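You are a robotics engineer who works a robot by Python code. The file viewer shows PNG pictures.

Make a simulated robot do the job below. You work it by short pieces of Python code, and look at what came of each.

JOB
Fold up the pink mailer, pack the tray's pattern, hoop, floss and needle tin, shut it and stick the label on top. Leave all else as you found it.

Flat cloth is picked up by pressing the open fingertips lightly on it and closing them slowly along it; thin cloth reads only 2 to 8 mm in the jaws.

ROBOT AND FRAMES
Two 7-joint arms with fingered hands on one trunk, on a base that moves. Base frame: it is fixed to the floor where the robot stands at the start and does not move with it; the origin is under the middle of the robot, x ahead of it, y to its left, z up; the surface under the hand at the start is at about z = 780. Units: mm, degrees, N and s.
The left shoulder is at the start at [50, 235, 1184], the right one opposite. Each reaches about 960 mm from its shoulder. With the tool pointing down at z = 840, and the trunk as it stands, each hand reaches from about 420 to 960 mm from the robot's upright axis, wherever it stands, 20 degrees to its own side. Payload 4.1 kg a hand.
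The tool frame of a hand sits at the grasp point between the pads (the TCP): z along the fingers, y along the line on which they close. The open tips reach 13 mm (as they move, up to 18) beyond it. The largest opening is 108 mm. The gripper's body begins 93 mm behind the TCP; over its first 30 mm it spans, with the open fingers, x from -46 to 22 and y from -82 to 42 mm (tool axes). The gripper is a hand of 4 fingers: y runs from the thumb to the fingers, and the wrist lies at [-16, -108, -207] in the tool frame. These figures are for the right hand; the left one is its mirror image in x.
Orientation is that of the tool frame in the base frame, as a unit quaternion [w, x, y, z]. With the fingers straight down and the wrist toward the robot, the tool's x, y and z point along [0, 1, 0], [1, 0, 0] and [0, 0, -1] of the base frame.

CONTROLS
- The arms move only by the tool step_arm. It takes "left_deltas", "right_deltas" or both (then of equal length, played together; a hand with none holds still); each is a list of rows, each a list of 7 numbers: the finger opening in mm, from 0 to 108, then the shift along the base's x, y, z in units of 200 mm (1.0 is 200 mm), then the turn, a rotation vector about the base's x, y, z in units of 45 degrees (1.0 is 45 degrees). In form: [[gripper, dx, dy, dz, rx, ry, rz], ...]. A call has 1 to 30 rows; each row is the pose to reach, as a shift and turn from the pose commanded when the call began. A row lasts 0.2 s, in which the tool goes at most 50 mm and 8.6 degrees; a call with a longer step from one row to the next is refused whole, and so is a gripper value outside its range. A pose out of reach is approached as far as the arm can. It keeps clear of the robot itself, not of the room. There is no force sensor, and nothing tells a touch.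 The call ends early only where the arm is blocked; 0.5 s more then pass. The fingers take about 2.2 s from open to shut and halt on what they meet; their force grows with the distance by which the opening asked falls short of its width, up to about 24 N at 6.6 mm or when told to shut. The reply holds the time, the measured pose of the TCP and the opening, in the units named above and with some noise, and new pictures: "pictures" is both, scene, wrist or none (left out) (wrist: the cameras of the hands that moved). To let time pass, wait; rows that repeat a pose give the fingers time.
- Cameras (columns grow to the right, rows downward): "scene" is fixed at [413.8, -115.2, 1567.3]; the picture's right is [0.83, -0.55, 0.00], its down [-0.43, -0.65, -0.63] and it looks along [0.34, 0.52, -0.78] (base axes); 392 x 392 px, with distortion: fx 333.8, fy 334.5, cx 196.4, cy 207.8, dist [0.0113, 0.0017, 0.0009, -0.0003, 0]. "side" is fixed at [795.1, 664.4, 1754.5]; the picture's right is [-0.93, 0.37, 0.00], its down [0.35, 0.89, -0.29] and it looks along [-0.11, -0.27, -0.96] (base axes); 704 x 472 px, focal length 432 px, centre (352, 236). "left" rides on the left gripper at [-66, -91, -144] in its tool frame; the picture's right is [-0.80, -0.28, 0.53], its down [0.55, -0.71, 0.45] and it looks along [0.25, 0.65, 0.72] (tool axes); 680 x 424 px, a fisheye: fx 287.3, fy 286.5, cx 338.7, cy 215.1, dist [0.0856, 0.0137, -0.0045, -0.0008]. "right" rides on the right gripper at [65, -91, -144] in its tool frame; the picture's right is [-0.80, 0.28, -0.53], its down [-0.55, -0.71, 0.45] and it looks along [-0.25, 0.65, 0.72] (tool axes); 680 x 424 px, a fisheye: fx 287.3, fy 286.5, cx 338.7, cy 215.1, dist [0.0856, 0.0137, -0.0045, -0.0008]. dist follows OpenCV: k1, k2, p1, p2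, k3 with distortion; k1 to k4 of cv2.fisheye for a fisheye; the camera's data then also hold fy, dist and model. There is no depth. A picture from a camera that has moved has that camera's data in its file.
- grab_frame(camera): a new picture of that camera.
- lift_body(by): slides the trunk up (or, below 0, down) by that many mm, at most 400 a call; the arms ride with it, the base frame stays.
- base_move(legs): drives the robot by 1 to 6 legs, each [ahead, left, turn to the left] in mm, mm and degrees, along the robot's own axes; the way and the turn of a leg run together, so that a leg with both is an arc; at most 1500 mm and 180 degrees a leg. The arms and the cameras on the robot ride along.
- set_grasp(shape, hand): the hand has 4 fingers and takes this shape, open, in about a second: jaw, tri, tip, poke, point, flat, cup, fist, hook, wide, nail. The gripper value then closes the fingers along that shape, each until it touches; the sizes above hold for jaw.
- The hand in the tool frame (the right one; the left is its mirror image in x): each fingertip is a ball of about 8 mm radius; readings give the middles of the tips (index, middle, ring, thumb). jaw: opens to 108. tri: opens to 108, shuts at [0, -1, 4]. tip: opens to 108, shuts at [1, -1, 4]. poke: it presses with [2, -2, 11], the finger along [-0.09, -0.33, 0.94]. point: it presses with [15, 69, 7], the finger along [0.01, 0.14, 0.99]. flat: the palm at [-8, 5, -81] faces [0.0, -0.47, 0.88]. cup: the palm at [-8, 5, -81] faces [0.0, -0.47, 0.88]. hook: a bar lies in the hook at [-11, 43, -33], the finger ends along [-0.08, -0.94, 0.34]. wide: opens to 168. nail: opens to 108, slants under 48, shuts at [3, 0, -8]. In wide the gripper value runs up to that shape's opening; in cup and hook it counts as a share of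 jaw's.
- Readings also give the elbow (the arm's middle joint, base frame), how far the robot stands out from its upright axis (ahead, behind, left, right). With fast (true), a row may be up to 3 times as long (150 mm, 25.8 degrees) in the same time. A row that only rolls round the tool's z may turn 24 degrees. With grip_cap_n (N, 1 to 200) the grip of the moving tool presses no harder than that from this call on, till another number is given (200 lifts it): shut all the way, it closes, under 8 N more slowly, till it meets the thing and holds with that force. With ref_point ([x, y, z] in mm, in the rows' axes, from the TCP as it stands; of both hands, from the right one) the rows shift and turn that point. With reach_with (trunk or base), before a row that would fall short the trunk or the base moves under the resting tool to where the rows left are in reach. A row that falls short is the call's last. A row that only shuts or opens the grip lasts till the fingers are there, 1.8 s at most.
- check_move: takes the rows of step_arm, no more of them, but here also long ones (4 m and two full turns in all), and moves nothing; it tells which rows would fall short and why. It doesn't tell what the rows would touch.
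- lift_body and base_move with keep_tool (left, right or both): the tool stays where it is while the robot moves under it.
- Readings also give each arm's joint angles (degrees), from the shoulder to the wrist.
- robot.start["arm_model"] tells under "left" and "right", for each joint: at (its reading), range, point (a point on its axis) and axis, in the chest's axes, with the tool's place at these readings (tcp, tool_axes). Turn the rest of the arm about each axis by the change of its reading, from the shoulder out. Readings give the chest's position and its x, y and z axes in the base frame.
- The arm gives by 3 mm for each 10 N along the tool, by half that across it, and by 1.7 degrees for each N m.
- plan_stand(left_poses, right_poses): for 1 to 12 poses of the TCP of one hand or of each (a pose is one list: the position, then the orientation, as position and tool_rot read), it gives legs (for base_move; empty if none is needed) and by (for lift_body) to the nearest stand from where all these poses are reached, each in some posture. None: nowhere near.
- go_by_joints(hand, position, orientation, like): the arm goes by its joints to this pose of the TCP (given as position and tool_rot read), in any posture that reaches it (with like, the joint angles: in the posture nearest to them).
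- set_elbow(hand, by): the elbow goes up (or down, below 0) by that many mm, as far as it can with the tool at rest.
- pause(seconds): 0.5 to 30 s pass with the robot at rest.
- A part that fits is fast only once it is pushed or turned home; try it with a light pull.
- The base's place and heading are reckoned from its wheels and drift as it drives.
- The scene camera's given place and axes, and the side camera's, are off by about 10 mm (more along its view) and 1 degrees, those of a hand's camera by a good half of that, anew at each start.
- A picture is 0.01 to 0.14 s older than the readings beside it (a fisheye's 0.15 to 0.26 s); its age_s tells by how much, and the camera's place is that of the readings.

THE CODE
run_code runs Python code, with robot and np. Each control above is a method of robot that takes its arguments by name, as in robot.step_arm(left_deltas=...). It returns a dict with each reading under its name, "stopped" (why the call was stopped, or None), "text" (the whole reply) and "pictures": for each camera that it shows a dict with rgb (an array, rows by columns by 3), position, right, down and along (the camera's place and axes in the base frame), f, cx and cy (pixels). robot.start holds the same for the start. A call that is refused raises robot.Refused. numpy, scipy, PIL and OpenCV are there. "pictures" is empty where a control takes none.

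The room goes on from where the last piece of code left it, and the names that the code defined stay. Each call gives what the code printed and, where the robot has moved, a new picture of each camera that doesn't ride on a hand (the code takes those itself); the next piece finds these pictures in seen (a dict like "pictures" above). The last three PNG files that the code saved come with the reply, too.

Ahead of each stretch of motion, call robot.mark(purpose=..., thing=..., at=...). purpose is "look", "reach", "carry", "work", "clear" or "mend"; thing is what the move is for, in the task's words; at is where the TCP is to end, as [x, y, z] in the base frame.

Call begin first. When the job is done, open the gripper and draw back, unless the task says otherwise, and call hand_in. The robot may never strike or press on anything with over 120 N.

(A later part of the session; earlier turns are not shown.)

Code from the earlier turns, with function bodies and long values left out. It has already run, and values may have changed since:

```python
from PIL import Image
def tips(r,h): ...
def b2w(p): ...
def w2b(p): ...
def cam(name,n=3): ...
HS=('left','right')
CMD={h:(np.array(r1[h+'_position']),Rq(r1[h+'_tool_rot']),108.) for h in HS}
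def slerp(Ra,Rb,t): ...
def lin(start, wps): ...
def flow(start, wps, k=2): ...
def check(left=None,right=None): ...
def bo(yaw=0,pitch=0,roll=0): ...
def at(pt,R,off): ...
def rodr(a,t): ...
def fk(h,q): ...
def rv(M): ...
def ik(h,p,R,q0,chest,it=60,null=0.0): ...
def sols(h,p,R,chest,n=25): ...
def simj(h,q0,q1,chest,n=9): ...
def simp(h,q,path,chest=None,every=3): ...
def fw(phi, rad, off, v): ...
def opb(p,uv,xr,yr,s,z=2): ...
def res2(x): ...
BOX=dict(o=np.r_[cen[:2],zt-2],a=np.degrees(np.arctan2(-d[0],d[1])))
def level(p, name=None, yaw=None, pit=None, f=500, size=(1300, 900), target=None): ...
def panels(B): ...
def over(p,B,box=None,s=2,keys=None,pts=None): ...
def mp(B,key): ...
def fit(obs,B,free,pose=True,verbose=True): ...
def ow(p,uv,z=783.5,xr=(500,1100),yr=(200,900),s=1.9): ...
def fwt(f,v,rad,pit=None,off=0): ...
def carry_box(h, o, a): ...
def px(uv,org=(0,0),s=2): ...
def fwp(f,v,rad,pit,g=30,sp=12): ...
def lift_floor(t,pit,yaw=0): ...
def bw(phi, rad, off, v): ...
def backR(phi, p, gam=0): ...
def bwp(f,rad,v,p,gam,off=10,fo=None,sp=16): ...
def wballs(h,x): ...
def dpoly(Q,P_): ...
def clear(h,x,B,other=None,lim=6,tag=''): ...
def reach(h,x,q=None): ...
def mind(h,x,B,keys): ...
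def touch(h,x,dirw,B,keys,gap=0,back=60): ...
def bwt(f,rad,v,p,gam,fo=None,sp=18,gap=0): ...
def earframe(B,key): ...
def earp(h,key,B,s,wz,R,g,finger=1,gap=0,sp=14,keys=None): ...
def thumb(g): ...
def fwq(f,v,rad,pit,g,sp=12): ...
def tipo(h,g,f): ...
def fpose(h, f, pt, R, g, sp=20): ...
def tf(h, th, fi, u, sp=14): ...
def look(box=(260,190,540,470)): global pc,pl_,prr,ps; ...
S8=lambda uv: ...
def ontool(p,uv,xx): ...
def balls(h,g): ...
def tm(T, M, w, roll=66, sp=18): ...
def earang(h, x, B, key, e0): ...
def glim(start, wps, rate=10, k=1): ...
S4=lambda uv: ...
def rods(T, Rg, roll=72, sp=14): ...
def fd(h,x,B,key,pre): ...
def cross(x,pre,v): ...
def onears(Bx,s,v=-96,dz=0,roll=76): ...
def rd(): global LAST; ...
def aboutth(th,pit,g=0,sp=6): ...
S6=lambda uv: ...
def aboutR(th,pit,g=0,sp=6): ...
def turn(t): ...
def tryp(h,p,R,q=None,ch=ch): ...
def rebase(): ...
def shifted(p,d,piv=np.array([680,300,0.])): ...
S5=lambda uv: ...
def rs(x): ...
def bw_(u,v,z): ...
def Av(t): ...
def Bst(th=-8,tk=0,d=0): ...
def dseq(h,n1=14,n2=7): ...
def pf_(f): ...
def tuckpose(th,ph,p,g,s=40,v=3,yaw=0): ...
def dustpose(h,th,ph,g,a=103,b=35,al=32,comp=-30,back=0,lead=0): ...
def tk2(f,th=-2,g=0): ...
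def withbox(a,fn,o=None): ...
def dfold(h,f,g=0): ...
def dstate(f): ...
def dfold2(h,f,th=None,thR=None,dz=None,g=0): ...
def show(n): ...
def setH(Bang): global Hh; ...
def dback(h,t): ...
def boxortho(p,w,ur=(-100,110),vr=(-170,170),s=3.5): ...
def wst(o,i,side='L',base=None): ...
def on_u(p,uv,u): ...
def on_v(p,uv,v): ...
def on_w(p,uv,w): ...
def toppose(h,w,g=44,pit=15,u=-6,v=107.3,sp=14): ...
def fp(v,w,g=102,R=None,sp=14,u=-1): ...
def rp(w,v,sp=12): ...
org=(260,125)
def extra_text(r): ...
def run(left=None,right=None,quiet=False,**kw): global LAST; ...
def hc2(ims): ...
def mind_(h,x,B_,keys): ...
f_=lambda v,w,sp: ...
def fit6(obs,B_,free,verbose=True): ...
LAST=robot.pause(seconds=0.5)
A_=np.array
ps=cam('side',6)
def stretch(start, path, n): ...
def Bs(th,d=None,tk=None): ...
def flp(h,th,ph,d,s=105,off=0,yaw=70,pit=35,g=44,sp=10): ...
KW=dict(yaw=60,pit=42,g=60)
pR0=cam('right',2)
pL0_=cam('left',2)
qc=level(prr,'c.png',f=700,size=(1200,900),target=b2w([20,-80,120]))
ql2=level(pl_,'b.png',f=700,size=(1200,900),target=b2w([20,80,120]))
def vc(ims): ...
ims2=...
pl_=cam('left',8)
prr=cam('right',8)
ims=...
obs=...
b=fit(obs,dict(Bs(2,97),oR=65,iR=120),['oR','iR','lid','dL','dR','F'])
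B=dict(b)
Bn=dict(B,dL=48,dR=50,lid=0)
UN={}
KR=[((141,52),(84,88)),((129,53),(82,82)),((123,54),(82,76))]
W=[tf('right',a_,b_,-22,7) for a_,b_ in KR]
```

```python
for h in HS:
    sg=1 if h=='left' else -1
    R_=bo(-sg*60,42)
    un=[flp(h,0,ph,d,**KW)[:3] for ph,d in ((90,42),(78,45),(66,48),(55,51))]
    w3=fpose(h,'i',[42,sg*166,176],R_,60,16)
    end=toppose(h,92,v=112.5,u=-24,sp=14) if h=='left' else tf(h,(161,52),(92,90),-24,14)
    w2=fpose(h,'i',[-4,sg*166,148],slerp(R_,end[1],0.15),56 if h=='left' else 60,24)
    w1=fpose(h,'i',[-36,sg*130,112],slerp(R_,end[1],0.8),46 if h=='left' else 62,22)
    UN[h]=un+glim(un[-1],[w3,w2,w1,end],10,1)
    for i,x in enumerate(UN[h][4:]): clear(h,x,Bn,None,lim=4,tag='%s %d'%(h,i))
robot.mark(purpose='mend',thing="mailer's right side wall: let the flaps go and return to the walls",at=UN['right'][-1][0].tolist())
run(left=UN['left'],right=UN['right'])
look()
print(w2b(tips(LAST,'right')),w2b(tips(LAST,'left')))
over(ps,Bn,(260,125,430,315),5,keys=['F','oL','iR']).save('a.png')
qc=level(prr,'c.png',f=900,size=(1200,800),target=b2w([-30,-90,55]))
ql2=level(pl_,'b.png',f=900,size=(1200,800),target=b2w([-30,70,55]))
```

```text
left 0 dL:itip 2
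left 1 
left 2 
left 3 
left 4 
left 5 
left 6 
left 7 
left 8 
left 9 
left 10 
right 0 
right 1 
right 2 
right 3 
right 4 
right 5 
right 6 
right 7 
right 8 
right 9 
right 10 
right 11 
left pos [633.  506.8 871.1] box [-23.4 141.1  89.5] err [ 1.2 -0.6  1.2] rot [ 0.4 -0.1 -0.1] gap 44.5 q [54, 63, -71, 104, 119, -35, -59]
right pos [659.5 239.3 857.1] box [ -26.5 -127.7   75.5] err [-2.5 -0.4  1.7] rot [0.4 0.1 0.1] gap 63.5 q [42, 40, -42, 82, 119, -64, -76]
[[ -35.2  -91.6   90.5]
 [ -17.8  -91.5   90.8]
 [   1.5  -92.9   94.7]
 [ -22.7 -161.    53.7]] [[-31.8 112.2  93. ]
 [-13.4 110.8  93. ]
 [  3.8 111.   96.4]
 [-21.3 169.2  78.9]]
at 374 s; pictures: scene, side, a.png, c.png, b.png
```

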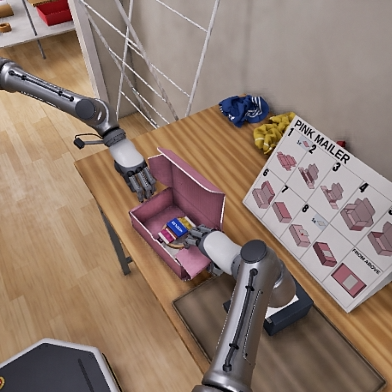

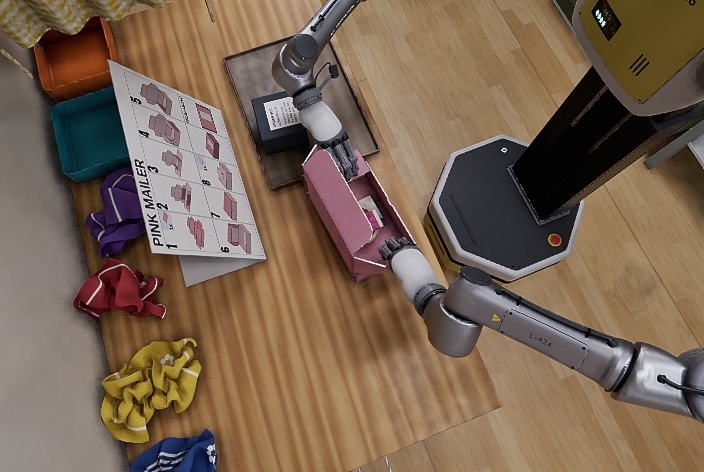

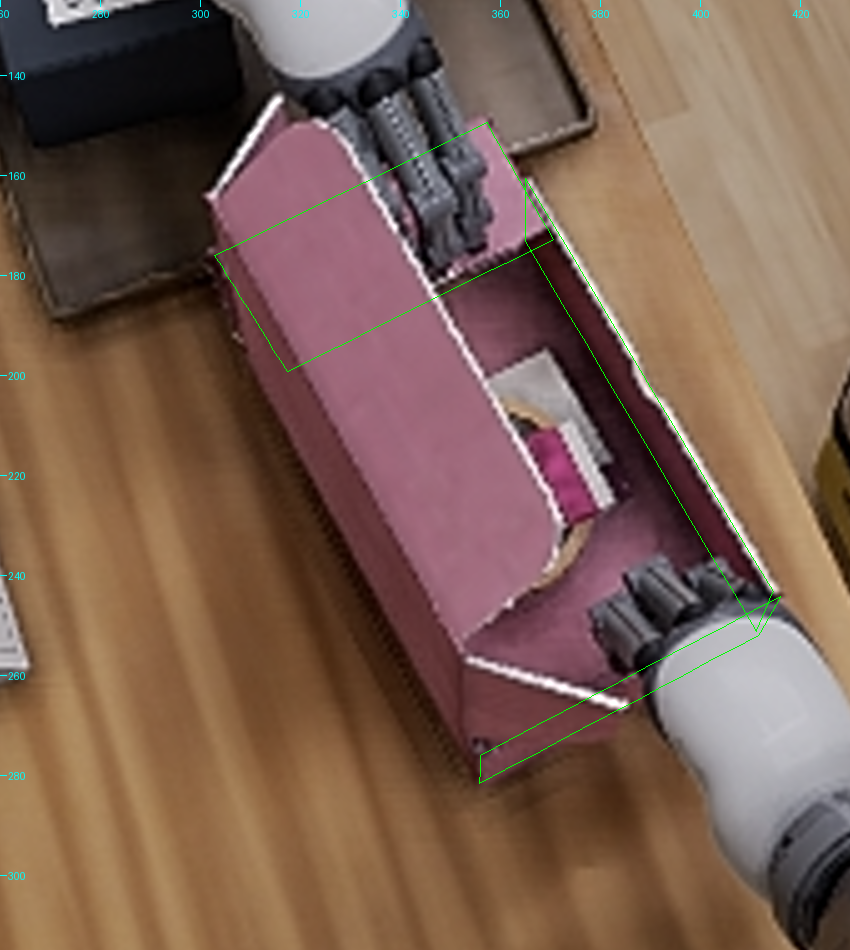

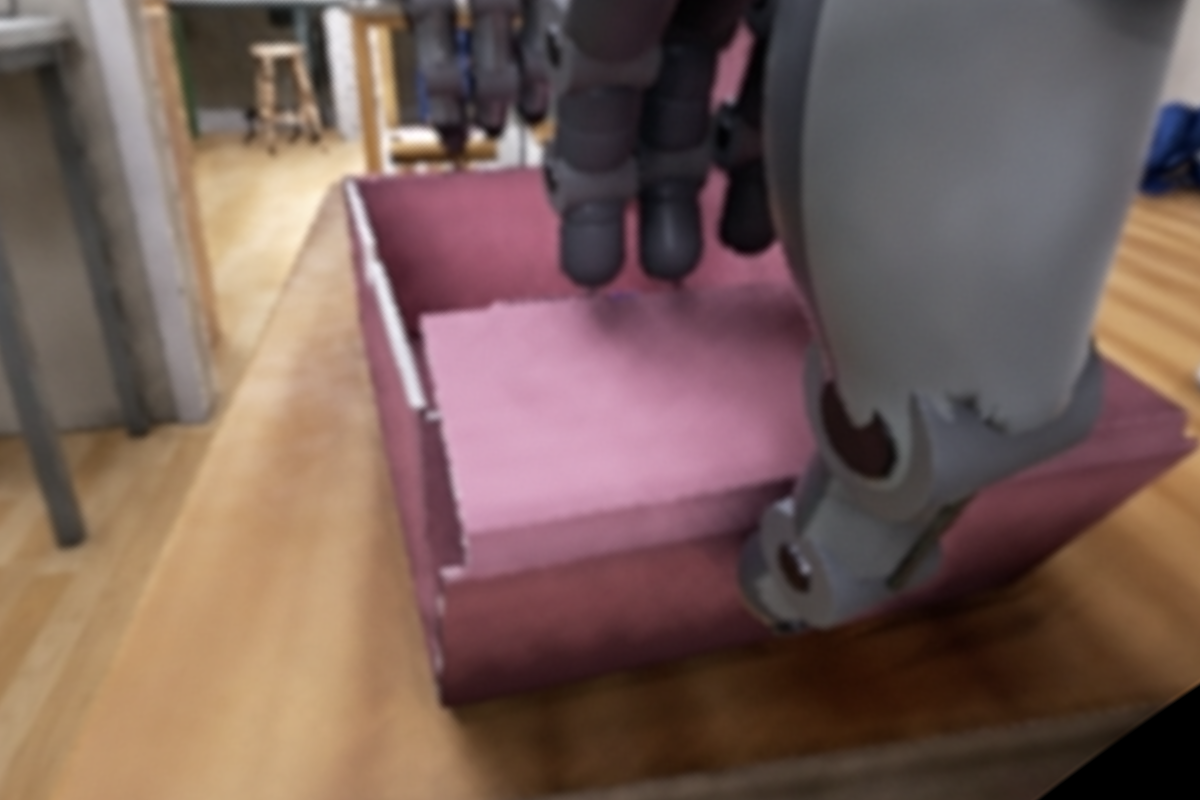

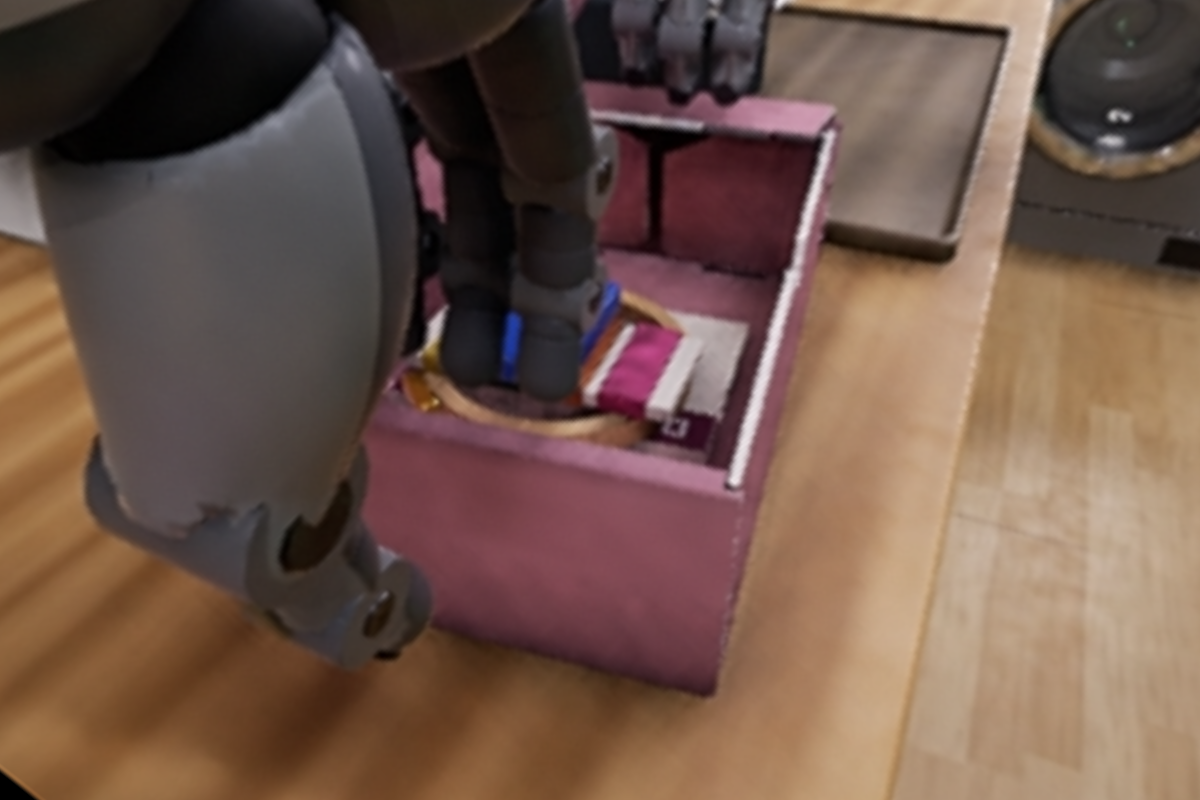

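```python
obs=[(ps,('F',1),px((529,180),org,5)),(ps,('F',2),px((776,591),org,5)),(ps,('lid',1),px((210,197),org,5)),(ps,('lid',2),px((462,651),org,5)),(ps,('dL',4),px((627,706),org,5)),(ps,('dR',4),px((281,97),org,5)),
     (qc,('F',1),A_([418,405.])),(qc,('F',2),A_([350,182.])),(qc,('oR',0),A_([445,705.])),(qc,('oR',1),A_([444,577.])),(qc,('oR',2),A_([1193,445.])),(qc,('iR',1),A_([421,317.])),
     (ql2,('F',2),A_([734,485.])),(ql2,('F',1),A_([829,131.])),(ql2,('oL',0),A_([714,694.]))]
b=fit(obs,Bn,['oR','iR','lid','dL','dR','F'])
print(on_w(ql2,A_([725,471.]),74.4),on_w(ql2,A_([725,498.]),73.5))
B=dict(b);Bn=dict(b)
U0=-24
KR=[((142,52),(85,88)),((130,53),(82,83)),((124,54),(82,77))]
W=[tf('right',a_,b_,U0,7) for a_,b_ in KR]
pR_=glim(CMD['right'],W,6,1)
pL_=lin(CMD['left'],[toppose('left',81,v=112.5,u=U0,sp=6),toppose('left',72,v=112.5,u=U0,sp=3.1)])
for x in W+[pL_[-1]]: clear('right' if x is not pL_[-1] else 'left',x,Bn,None,lim=3)
print(len(pL_),len(pR_))
```

```text
{'o': array([670.6, 369.5, 781.6]), 'a': np.float64(6.433775524910681)} {'F': 91.5, 'B': 89.0, 'eFL': 90.0, 'eFR': 85.8, 'eBL': 90.0, 'lid': 0.5, 'oL': 89.0, 'iL': 180.0, 'eBR': 84.2, 'oR': 55.2, 'iR': 115.2, 'tuck': 51.0, 'dL': 49.3, 'dR': 51.0} 
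res [-0.9 -0.8 -0.2  0.2 -0.6 -1.3  0.2  0.9 -0.  -0.   0.2 -0.5  0.3 -1.9 -0.9 -4.1 -1.2 -3.3  1.   0.4 -0.1 -0.4 -0.2  0.  -0.3  0.1  0.5 -0.9  0.1 -0.7]
[-69.9 111.   74.4] [-71.4 118.5  73.5]
 oR:t2 -9; iR:t2 -4
 oR:t2 -5; iR:t2 -9
 eFR:ttip -2; oR:t2 1; iR:t2 -10
 eFL:itip -4; oL:itip -5; iL:itip -6
5 6
at 374 s; pictures: none, as the robot has not moved
```

```python
pL_=lin(CMD['left'],[toppose('left',81,v=113,u=U0,sp=6),toppose('left',72,v=113,u=U0,sp=4.6)])
pR_=[pR_[0]]+stretch(pR_[0],pR_[1:],7)
robot.mark(purpose='work',thing="mailer's right side wall: stand the outer wall up",at=pR_[-1][0].tolist())
run(left=pL_,right=pR_)
look()
print(w2b(tips(LAST,'right')),LAST['right_fingertips'],w2b(tips(LAST,'left')))
over(ps,wst(90,115,'R'),(260,125,430,315),5,keys=['F','oL','iR','oR']).save('a.png')
qc=level(prr,'c.png',f=900,size=(1200,800),target=b2w([-30,-100,50]))
ql2=level(pl_,'b.png',f=1800,size=(1200,800),target=b2w([-20,-90,50]))
```

```text
left pos [630.7 507.7 851.5] box [-24.1 141.8  69.9] err [ 0.4 -0.4  1.6] rot [ 0.3 -0.2 -0. ] gap 44.5 q [52, 62, -71, 102, 118, -35, -60]
right pos [657.2 264.4 853.3] box [ -25.  -102.9   71.7] err [-1.2  1.   3.3] rot [0.4 0.1 0.1] gap 29.7 q [42, 38, -43, 82, 117, -62, -74]
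[[ -32.4  -82.8   79.2]
 [ -16.4  -81.1   80.3]
 [   2.   -84.1   82.7]
 [ -25.2 -114.7   64.8]] [[7.3, 21.2, 3.2], [-8.7, 23.2, 3.1], [-27.1, 21.7, -0.5], [0.2, -13.7, 0.3]] [[-32.5 112.9  73.5]
 [-14.1 111.5  73.5]
 [  3.  111.8  76.9]
 [-22.  169.9  59.2]]
at 376 s; pictures: scene, side, a.png, c.png, b.png
```

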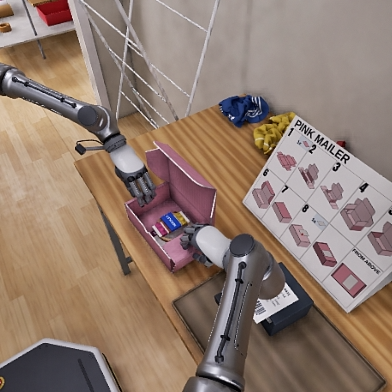

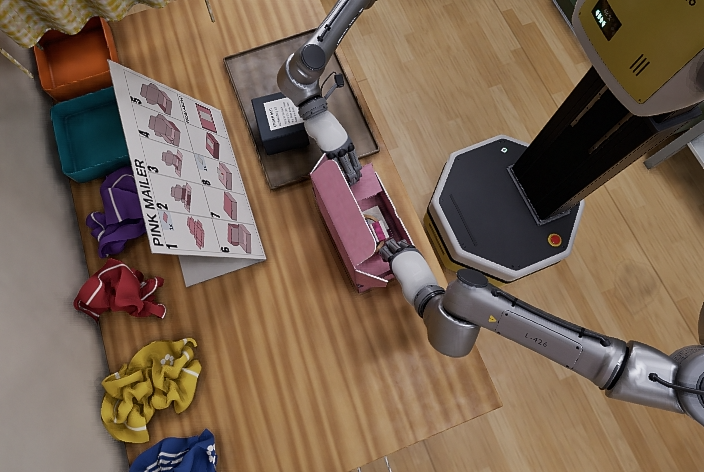

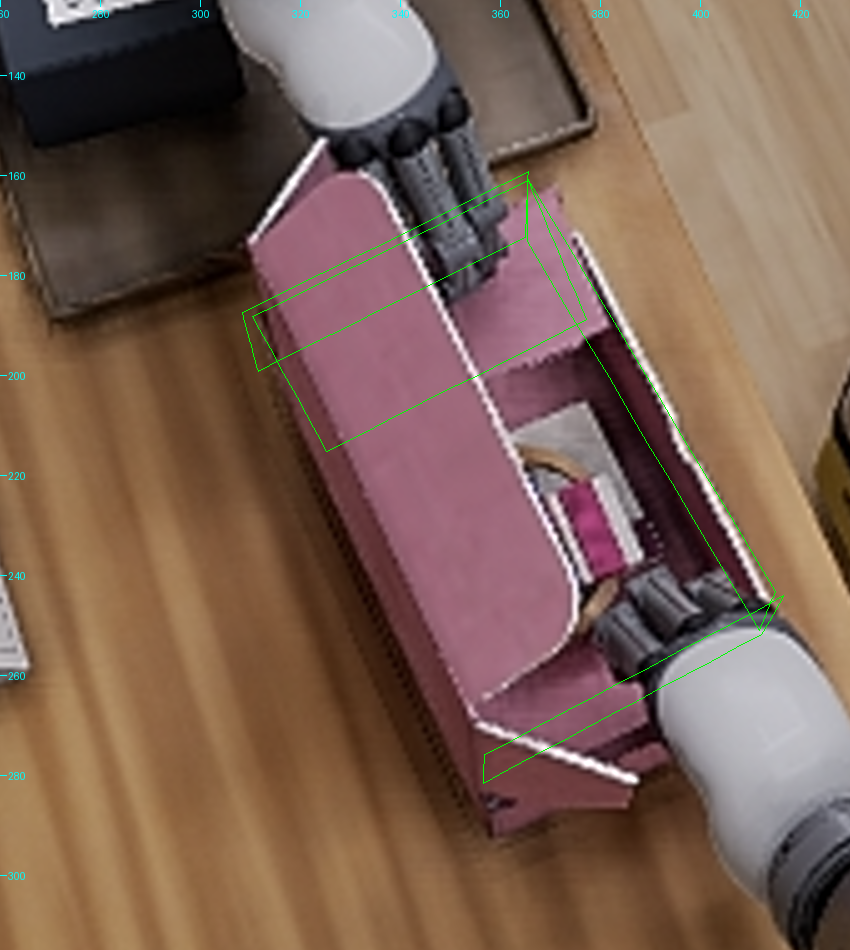

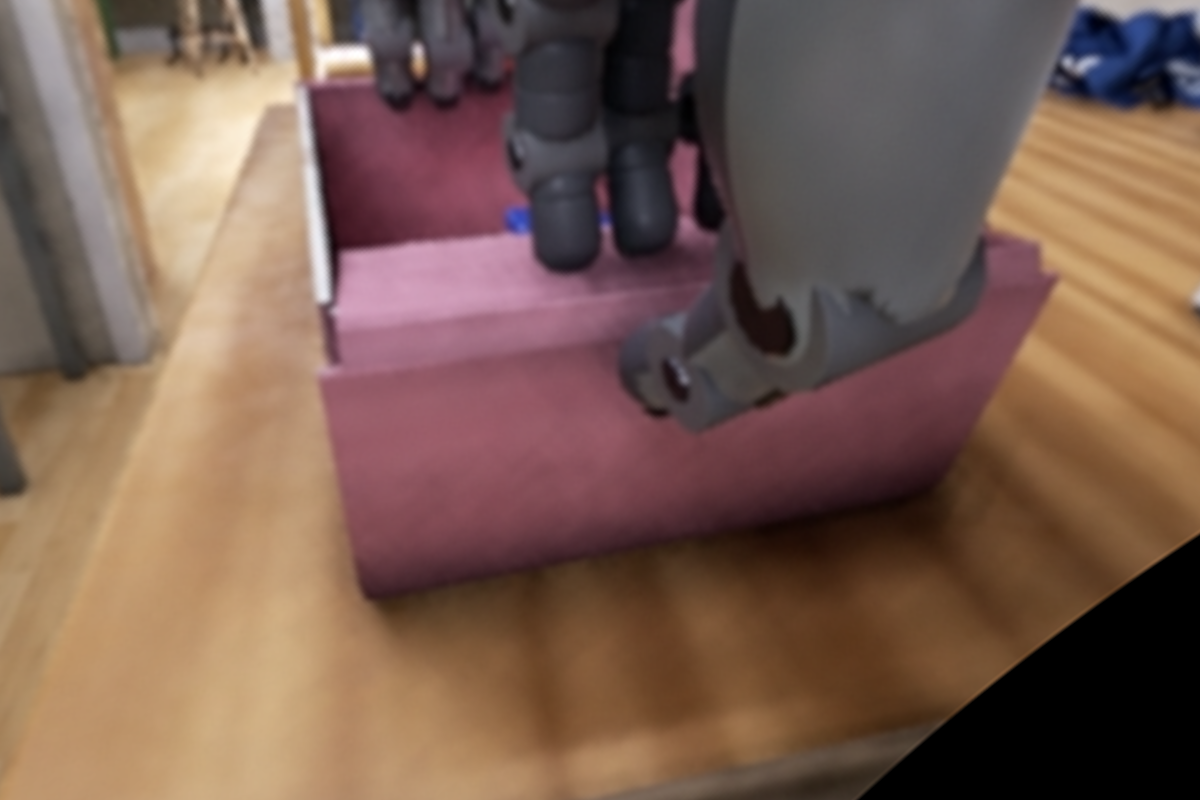

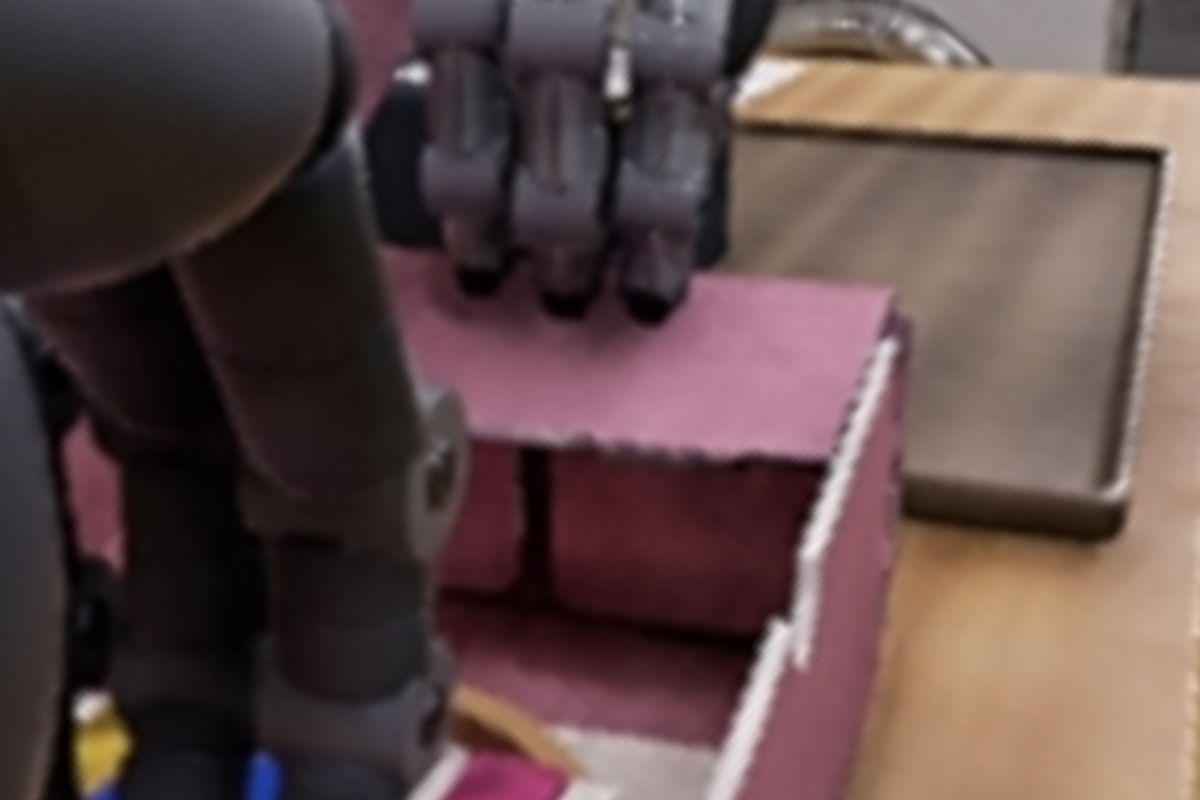

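```python
ql3=level(pl_,'b.png',f=900,size=(1200,800),target=b2w([-30,90,55]))
obs=[(ps,('F',1),px((575,236),org,5)),(ps,('lid',1),px((250,244),org,5)),(ps,('lid',2),px((473,715),org,5)),(ps,('dL',4),px((637,781),org,5)),(ps,('dR',4),px((326,141),org,5)),(ps,('iR',1),px((612,324),org,5)),(ps,('oL',3),px((495,838),org,5)),
     (qc,('F',1),A_([322,302.])),(qc,('F',2),A_([301,90.])),(qc,('oR',0),A_([368,599.])),(qc,('oR',1),A_([320,377.])),(qc,('oR',2),A_([1057,279.])),(qc,('oR',3),A_([937,490.])),(qc,('iR',1),A_([337,253.])),
     (ql2,('F',1),A_([887,342.])),(ql2,('iR',0),A_([893,291.]))]
x6=fit6(obs,Bn,['oR','iR','lid','dL','dR','F'])
b=fit(obs,Bn,['oR','iR','lid','dL','dR','F'])
print(w2b(tips(LAST,'right')),w2b(tips(LAST,'left')))
over(ql3,b,(0,0,1200,800),1,keys=['F','oL']).save('b.png')
```

```text
x y yaw dz roll pitch [667.9 396.4   2.8  -2.5  -0.5  -0. ] {'oR': np.float64(70.5), 'iR': np.float64(116.3), 'lid': np.float64(-0.1), 'dL': np.float64(49.9), 'dR': np.float64(49.8), 'F': np.float64(91.2)} 
res [-0.2 -2.9 -0.4 -1.6  0.4  2.7  0.   0.   0.2 -0.4 -1.4  0.3 -1.6 -1.7  0.4  0.4 -0.4  0.3 -0.7 -0.8  0.7  0.8 -2.3  0.4 -3.8 -1.8  0.5 -0.3 -0.5 -0.5 -0.6
  1.1]
{'o': array([667.7, 397.6, 781.6]), 'a': np.float64(2.7779674902573754)} {'F': 91.4, 'B': 89.0, 'eFL': 90.0, 'eFR': 85.8, 'eBL': 90.0, 'lid': 0.0, 'oL': 89.0, 'iL': 180.0, 'eBR': 84.2, 'oR': 69.5, 'iR': 118.4, 'tuck': 51.0, 'dL': 48.8, 'dR': 50.3} 
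res [-0.1 -3.  -0.8 -2.9  0.1  1.2 -0.2 -0.   0.4 -1.1 -1.7 -0.3 -1.  -1.1  0.4 -1.3 -0.8 -4.  -1.  -2.8  0.6  0.3 -1.7 -0.1 -4.3 -3.8  0.5 -0.1 -0.8 -1.7 -0.6
  0.1]
[[ -25.6 -113.    79.2]
 [  -9.7 -110.3   80.3]
 [   8.8 -112.1   82.7]
 [ -16.4 -144.4   64.8]] [[-38.2  82.3  73.5]
 [-19.8  82.1  73.5]
 [ -2.7  83.5  76.9]
 [-31.4 139.9  59.2]]
at 376 s; pictures: b.png
```

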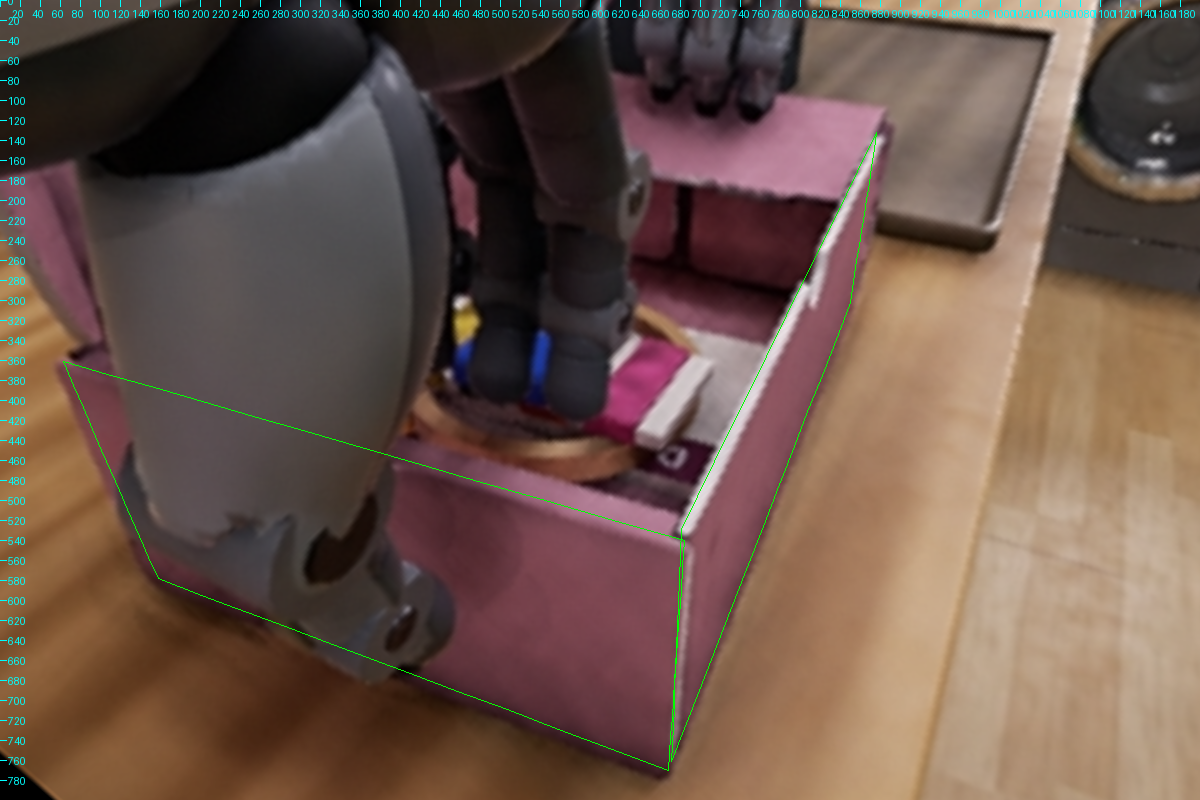

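```python
BOX['o']=np.array([667.8,397.2,781.6]);BOX['a']=2.8
B=dict(b);Bn=dict(b)
RL_=bo(-90,-2)
wl=[(b2w([-22,113,48]),slerp(CMD['left'][1],RL_,0.7),34,12),(b2w([-21,113.5,28]),RL_,20,10)]
pL_=glim(CMD['left'],wl,8,1);pL_+=[(pL_[-1][0]+[0,0,-1.5],RL_,0)]
for i,x in enumerate(pL_): clear('left',x,Bn,CMD['right'],lim=3,tag=str(i))
robot.mark(purpose='reach',thing="mailer's left side wall: hold the box",at=pL_[-1][0].tolist())
run(left=pL_,grip_cap_n=14)
T_=w2b(tips(LAST,'left'));print(T_,w2b(tips(LAST,'right')))
look()
over(ps,Bn,(260,125,430,315),5,keys=['F','oL','iR','oR','lid']).save('a.png')
qc=level(prr,'c.png',f=900,size=(1200,800),target=b2w([-30,-100,50]))
```

```text
0 
1 
2 
3 
4 dL:palm 2
5 eFL:itip -2; eBL:rtip -2; dL:palm 2; oL:ttip -2; iL:itip -6
left pos [642.9 507.7 810. ] box [-19.5 111.6  28.4] err [ 1.6 -1.8  1.9] rot [-0.1 -0.1  0.1] gap 13.3 q [63, 56, -86, 100, 101, -37, -43]
right pos [657.3 264.2 853. ] box [ -17.  -132.3   71.4] err [-1.1  0.8  3. ] rot [0.5 0.1 0.1] gap 33.3 q [42, 39, -44, 83, 118, -61, -74]
[[-28.8  98.8  24.3]
 [ -9.2 100.8  22.9]
 [  8.  100.7  27.8]
 [-19.  127.6  25.3]] [[ -27.6 -110.2   79.5]
 [  -9.2 -109.2   79.6]
 [   8.1 -109.5   83.8]
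 [ -12.9 -150.4   57. ]]
at 378 s; pictures: scene, side, a.png, c.png
```

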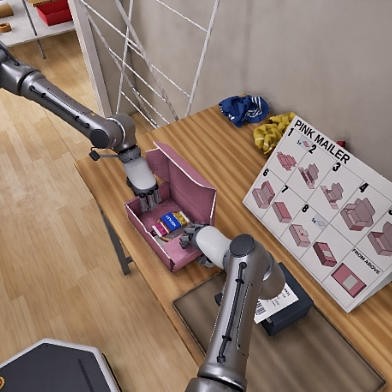

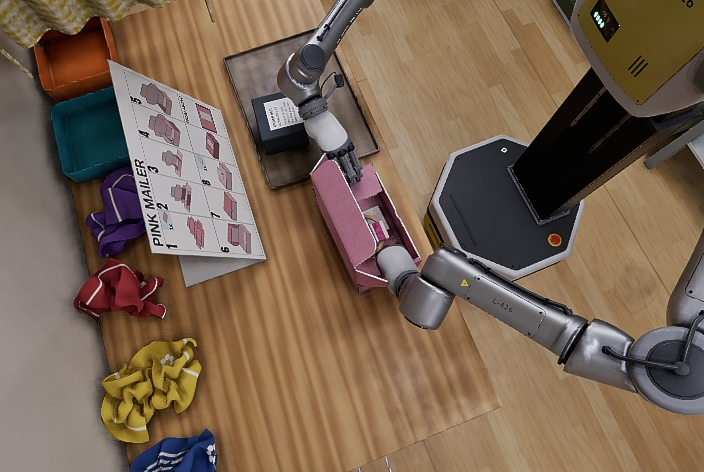

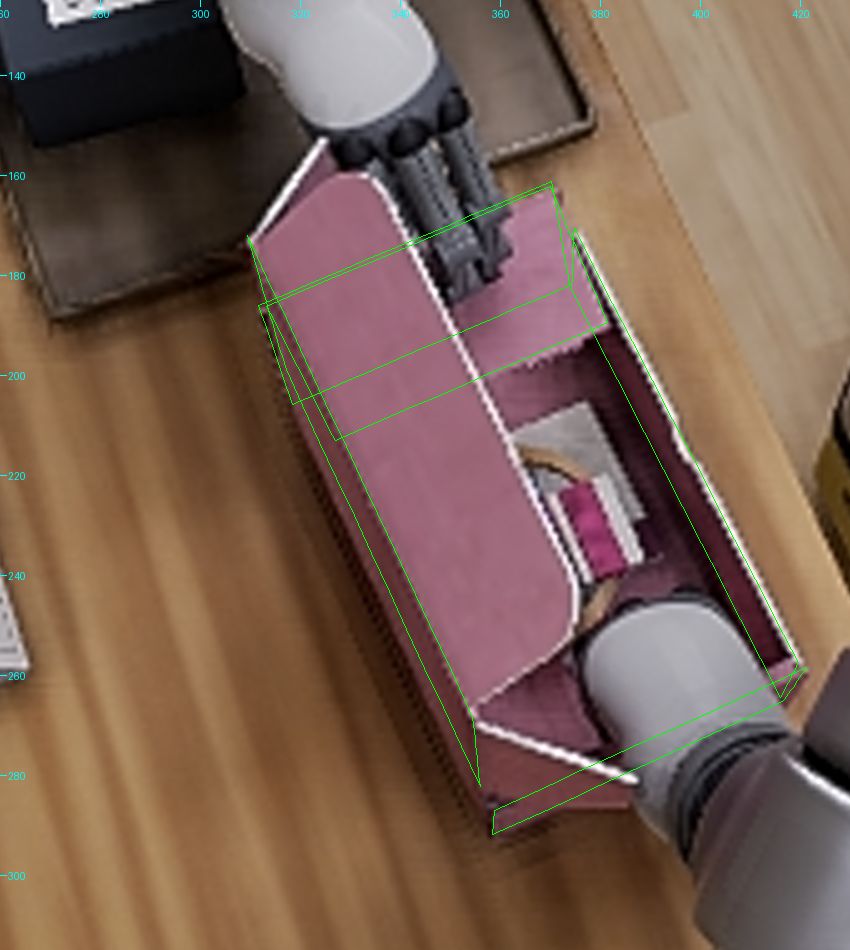

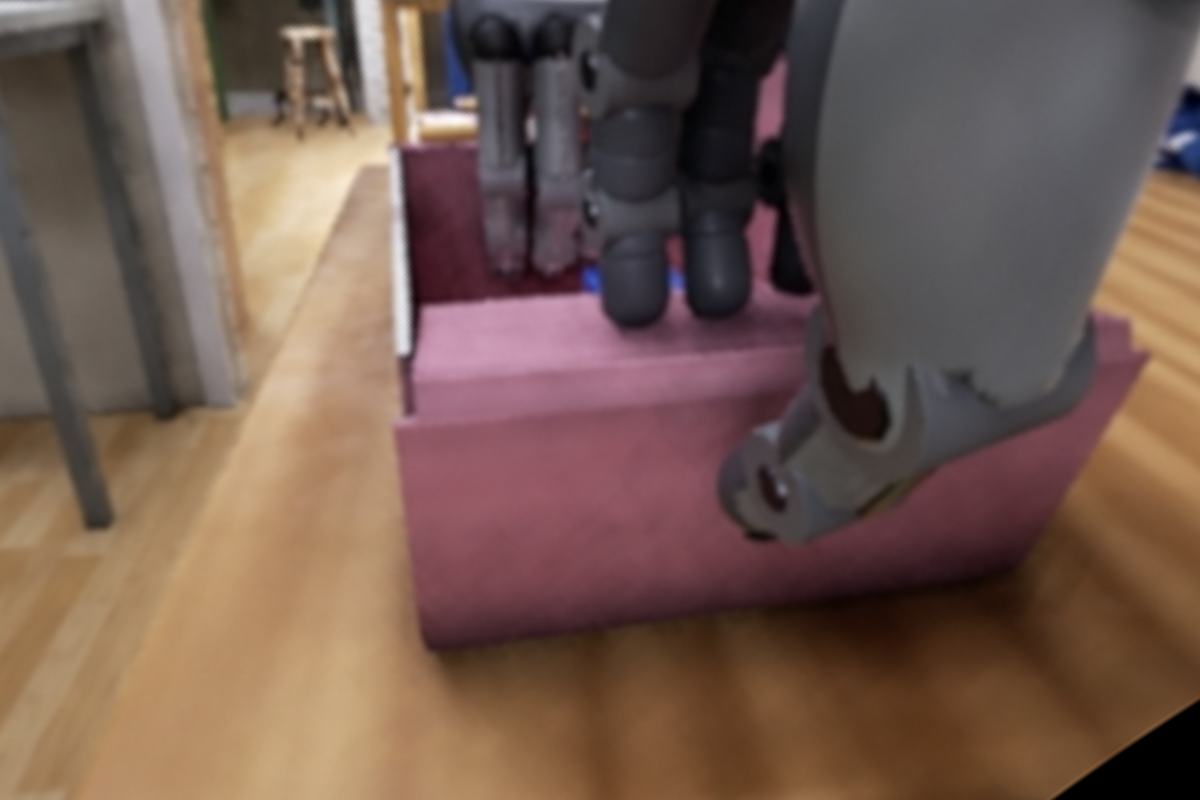

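```python
G=CMD['right'][2];print(G)
def sw_(v,w,p,sp=7,u=-11): return fpose('right','m',[u,-v,w],bo(90,p),G,sp)
W=[sw_(104,82,30),sw_(94,80,28),sw_(86,76,25),sw_(79,69,19),sw_(76,58,9),sw_(76,48,0),sw_(82,41,-3)]
pR_=flow(CMD['right'],W,1)
for i,x in enumerate(pR_): print(i,np.round(w2b(x[0]+x[1]@tipo('right',G,'m'))),np.round(w2b(x[0]+x[1]@tipo('right',G,'t'))),mind_('right',x,Bn,['dR','F','tuck']))
robot.mark(purpose='work',thing="mailer's right side wall: fold the inner wall in",at=pR_[-1][0].tolist())
run(right=pR_)
print(w2b(tips(LAST,'right')),LAST['right_fingertips'],w2b(tips(LAST,'left')))
look()
over(ps,wst(90,155,'R'),(260,125,430,315),5,keys=['F','oL','iR','oR']).save('a.png')
qc=level(prr,'c.png',f=900,size=(1200,800),target=b2w([-30,-100,50]))
ql2=level(pl_,'b.png',f=1800,size=(1200,800),target=b2w([-30,-90,40]))
```

```text
31.95028921577743
0 [  -9. -107.   79.] [ -16. -150.   56.] {'dR': (1, 'palm'), 'F': (35, 'itip'), 'tuck': (84, 'palm')}
1 [ -10. -104.   81.] [ -19. -146.   58.] {'dR': (3, 'palm'), 'F': (35, 'itip'), 'tuck': (83, 'palm')}
2 [-11. -99.  81.] [ -19. -141.   59.] {'dR': (2, 'palm'), 'F': (34, 'itip'), 'tuck': (80, 'palm')}
3 [-11. -94.  80.] [ -19. -137.   58.] {'dR': (2, 'palm'), 'F': (34, 'itip'), 'tuck': (78, 'palm')}
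4 [-11. -90.  78.] [ -19. -133.   58.] {'dR': (3, 'palm'), 'F': (33, 'itip'), 'tuck': (75, 'palm')}
5 [-11. -86.  76.] [ -19. -130.   56.] {'dR': (2, 'palm'), 'F': (33, 'itip'), 'tuck': (74, 'palm')}
6 [-11. -82.  73.] [ -19. -127.   55.] {'dR': (3, 'palm'), 'F': (33, 'itip'), 'tuck': (73, 'palm')}
7 [-11. -79.  69.] [ -19. -125.   54.] {'dR': (2, 'palm'), 'F': (33, 'i2'), 'tuck': (73, 'palm')}
8 [-11. -77.  64.] [ -19. -124.   53.] {'dR': (3, 'palm'), 'F': (33, 'i2'), 'tuck': (72, 'palm')}
9 [-11. -76.  58.] [ -19. -124.   52.] {'dR': (2, 'palm'), 'F': (33, 'i2'), 'tuck': (70, 'palm')}
10 [-11. -76.  53.] [ -19. -124.   50.] {'dR': (2, 'palm'), 'F': (33, 'i2'), 'tuck': (64, 'flange')}
11 [-11. -77.  48.] [ -19. -125.   49.] {'dR': (3, 'palm'), 'F': (32, 'i1'), 'tuck': (54, 'flange')}
12 [-11. -79.  44.] [ -19. -127.   47.] {'dR': (2, 'palm'), 'F': (32, 'i1'), 'tuck': (53, 'flange')}
13 [-11. -82.  41.] [ -19. -130.   45.] {'dR': (2, 'palm'), 'F': (32, 'i1'), 'tuck': (52, 'wrist')}
left pos [641.5 507.8 809.3] box [-20.9 111.8  27.7] err [ 0.2 -1.7  1.2] rot [-0.1 -0.1  0.1] gap 8.2 q [63, 55, -86, 100, 101, -37, -44]
right pos [650.3 292.7 830.8] box [ -22.6 -103.5   49.2] err [-1.7  1.6  3. ] rot [ 0.2  0.3 -0.2] gap 31.9 q [56, 38, -68, 96, 84, -55, -34]
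[[ -31.7  -79.9   44. ]
 [ -13.2  -80.1   44.1]
 [   4.   -79.1   48.4]
 [ -21.9 -125.9   47.7]] [[9.2, 23.8, 4.1], [-9.3, 23.7, 3.9], [-26.5, 24.5, -0.5], [-0.8, -22.3, 2.6]] [[-28.8 103.1  23.5]
 [-12.  103.   24.3]
 [  6.8 102.7  27.5]
 [-22.  124.   26.3]]
at 381 s; pictures: scene, side, a.png, c.png, b.png
```

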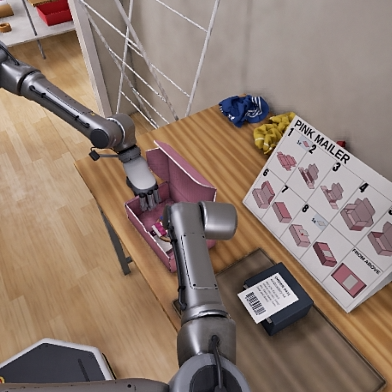

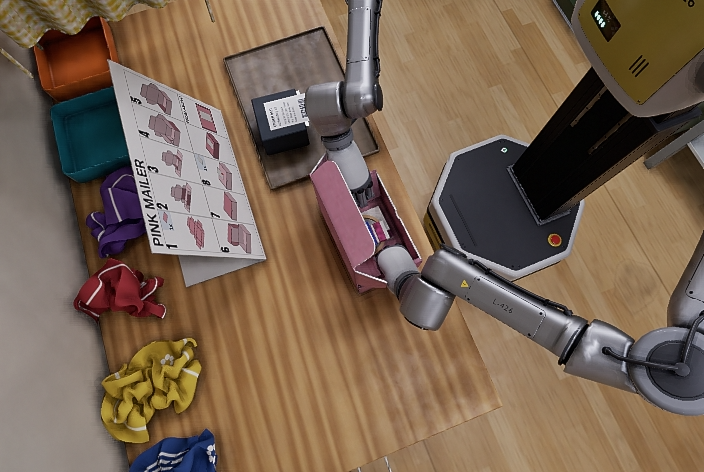

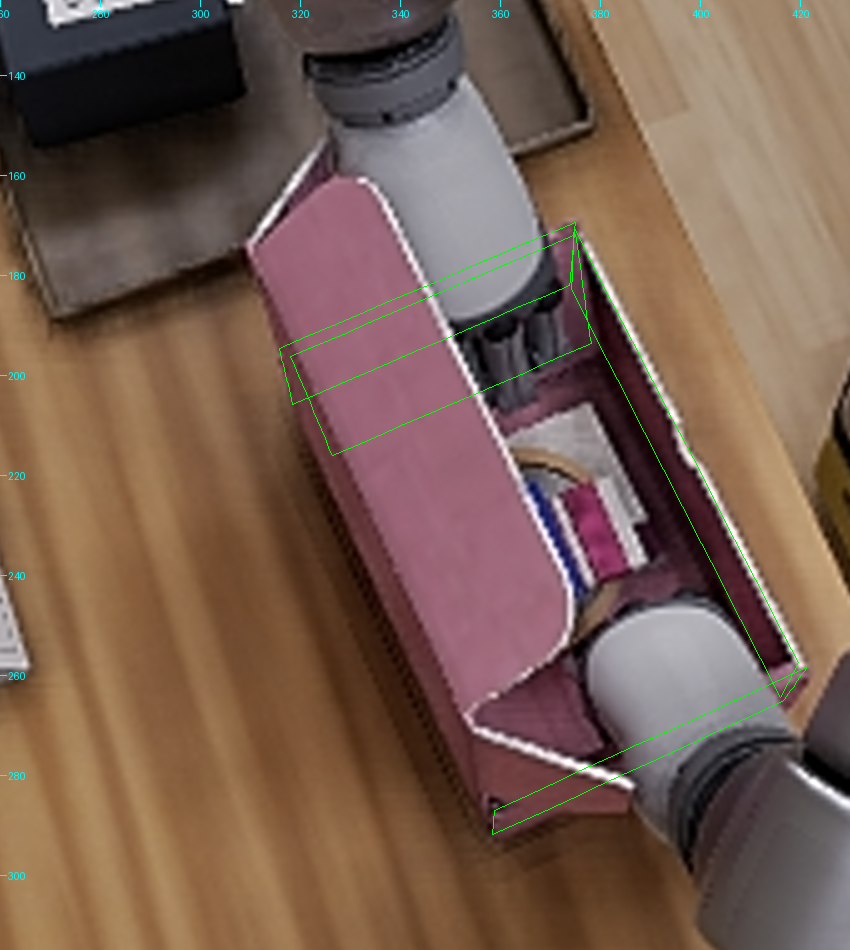

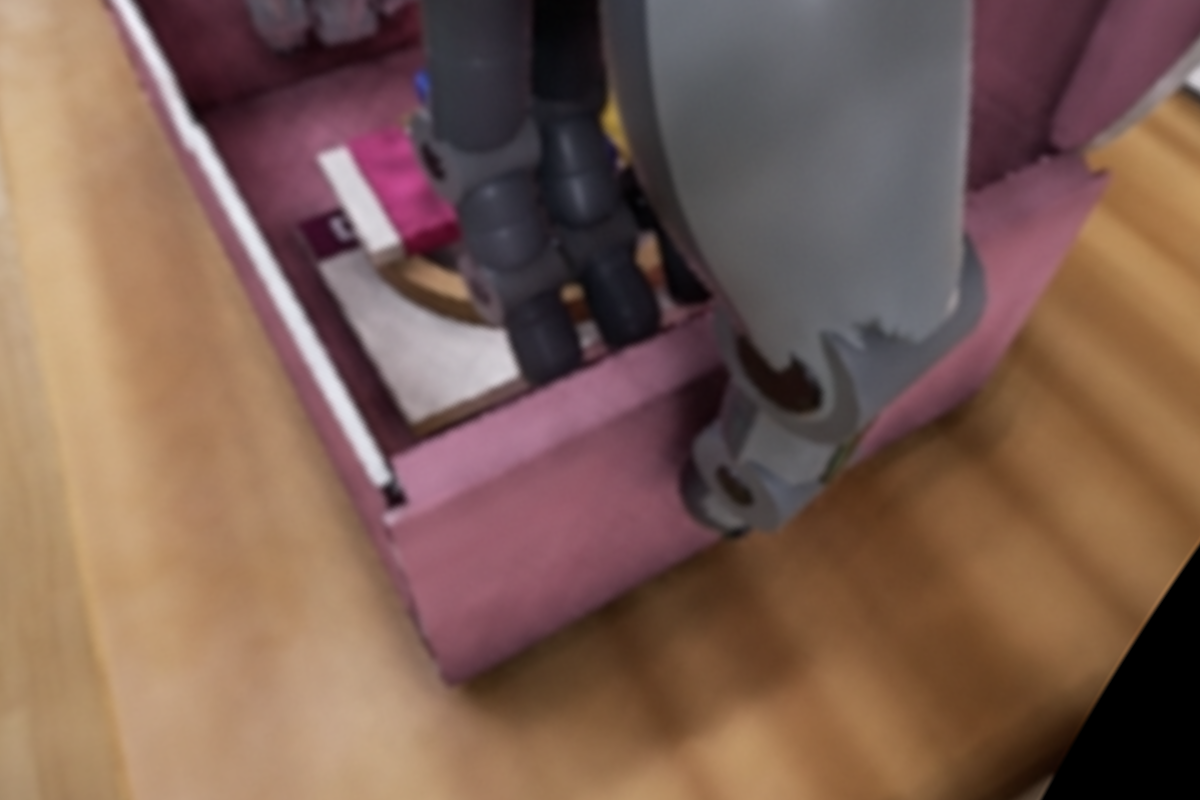

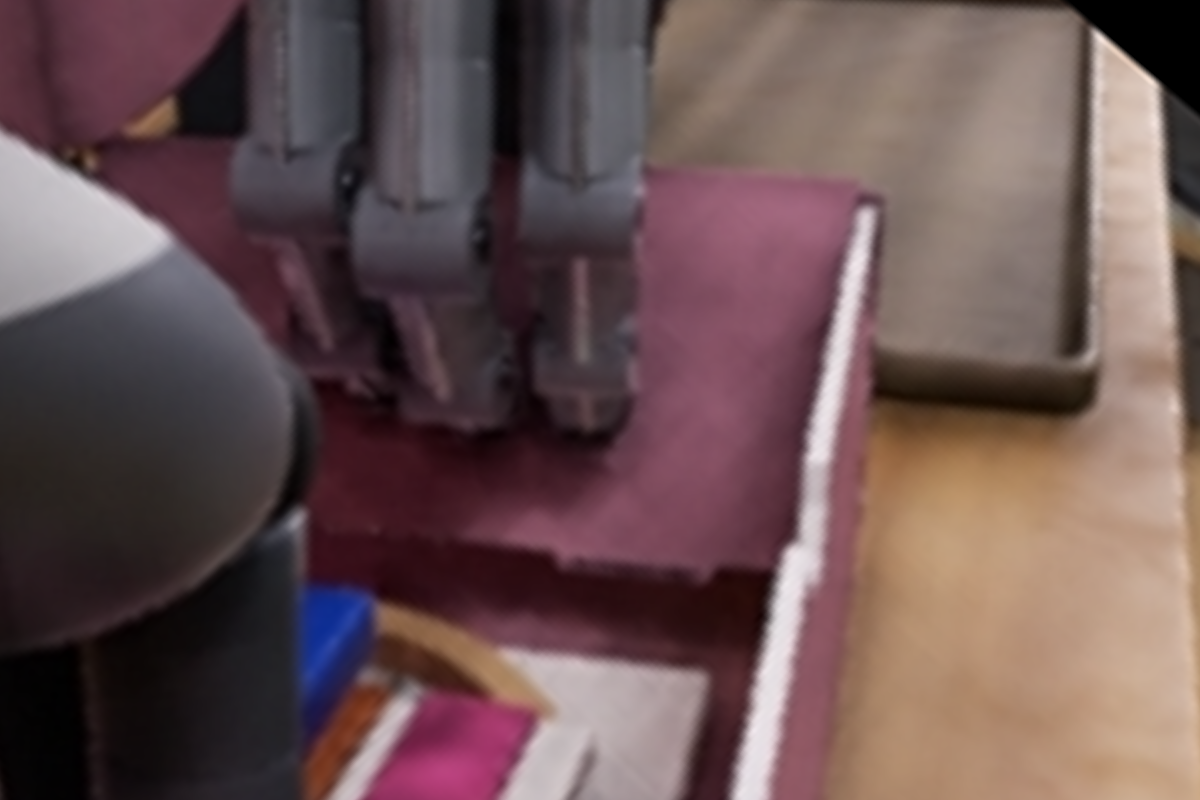

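```python
BOX['o']=b2w([0,2,0])
W=[sw_(90,33,-3,5),sw_(95,28,-3,3),sw_(98,25,-3,2)]
pR_=lin(CMD['right'],W);print(len(pR_))
robot.mark(purpose='work',thing="mailer's right side wall: run the tabs into their slots",at=pR_[-1][0].tolist())
run(right=pR_)
print(w2b(tips(LAST,'right')),LAST['right_fingertips'],w2b(tips(LAST,'left')))
pl_=cam('left',8);prr=cam('right',6)
qc=level(prr,'c.png',f=2000,size=(900,700),target=b2w([-55,-112,60]))
ql2=level(pl_,'b.png',f=2800,size=(1200,900),target=b2w([-35,-107,36]))
```

```text
8
left pos [641.5 507.5 809.5] box [-20.9 109.5  27.9] err [ 0.2 -2.   1.4] rot [-0.1 -0.1  0.1] gap 7.3 q [63, 55, -86, 100, 101, -37, -44]
right pos [651.9 278.3 812.9] box [ -21.7 -120.    31.3] err [-0.7  1.2  1.1] rot [ 0.2  0.3 -0.2] gap 33.9 q [54, 38, -68, 94, 85, -54, -37]
[[ -29.3  -95.8   26. ]
 [ -12.3  -96.5   26.2]
 [   4.9  -95.6   30.5]
 [ -20.3 -143.3   29.4]] [[7.7, 24.4, 4.2], [-9.3, 23.7, 3.9], [-26.5, 24.5, -0.5], [-1.5, -23.2, 3.0]] [[-28.8 100.8  23.7]
 [-11.7  99.1  23.2]
 [  5.9  98.9  27.2]
 [-22.  121.7  26.5]]
at 383 s; pictures: scene, side, c.png, b.png
```

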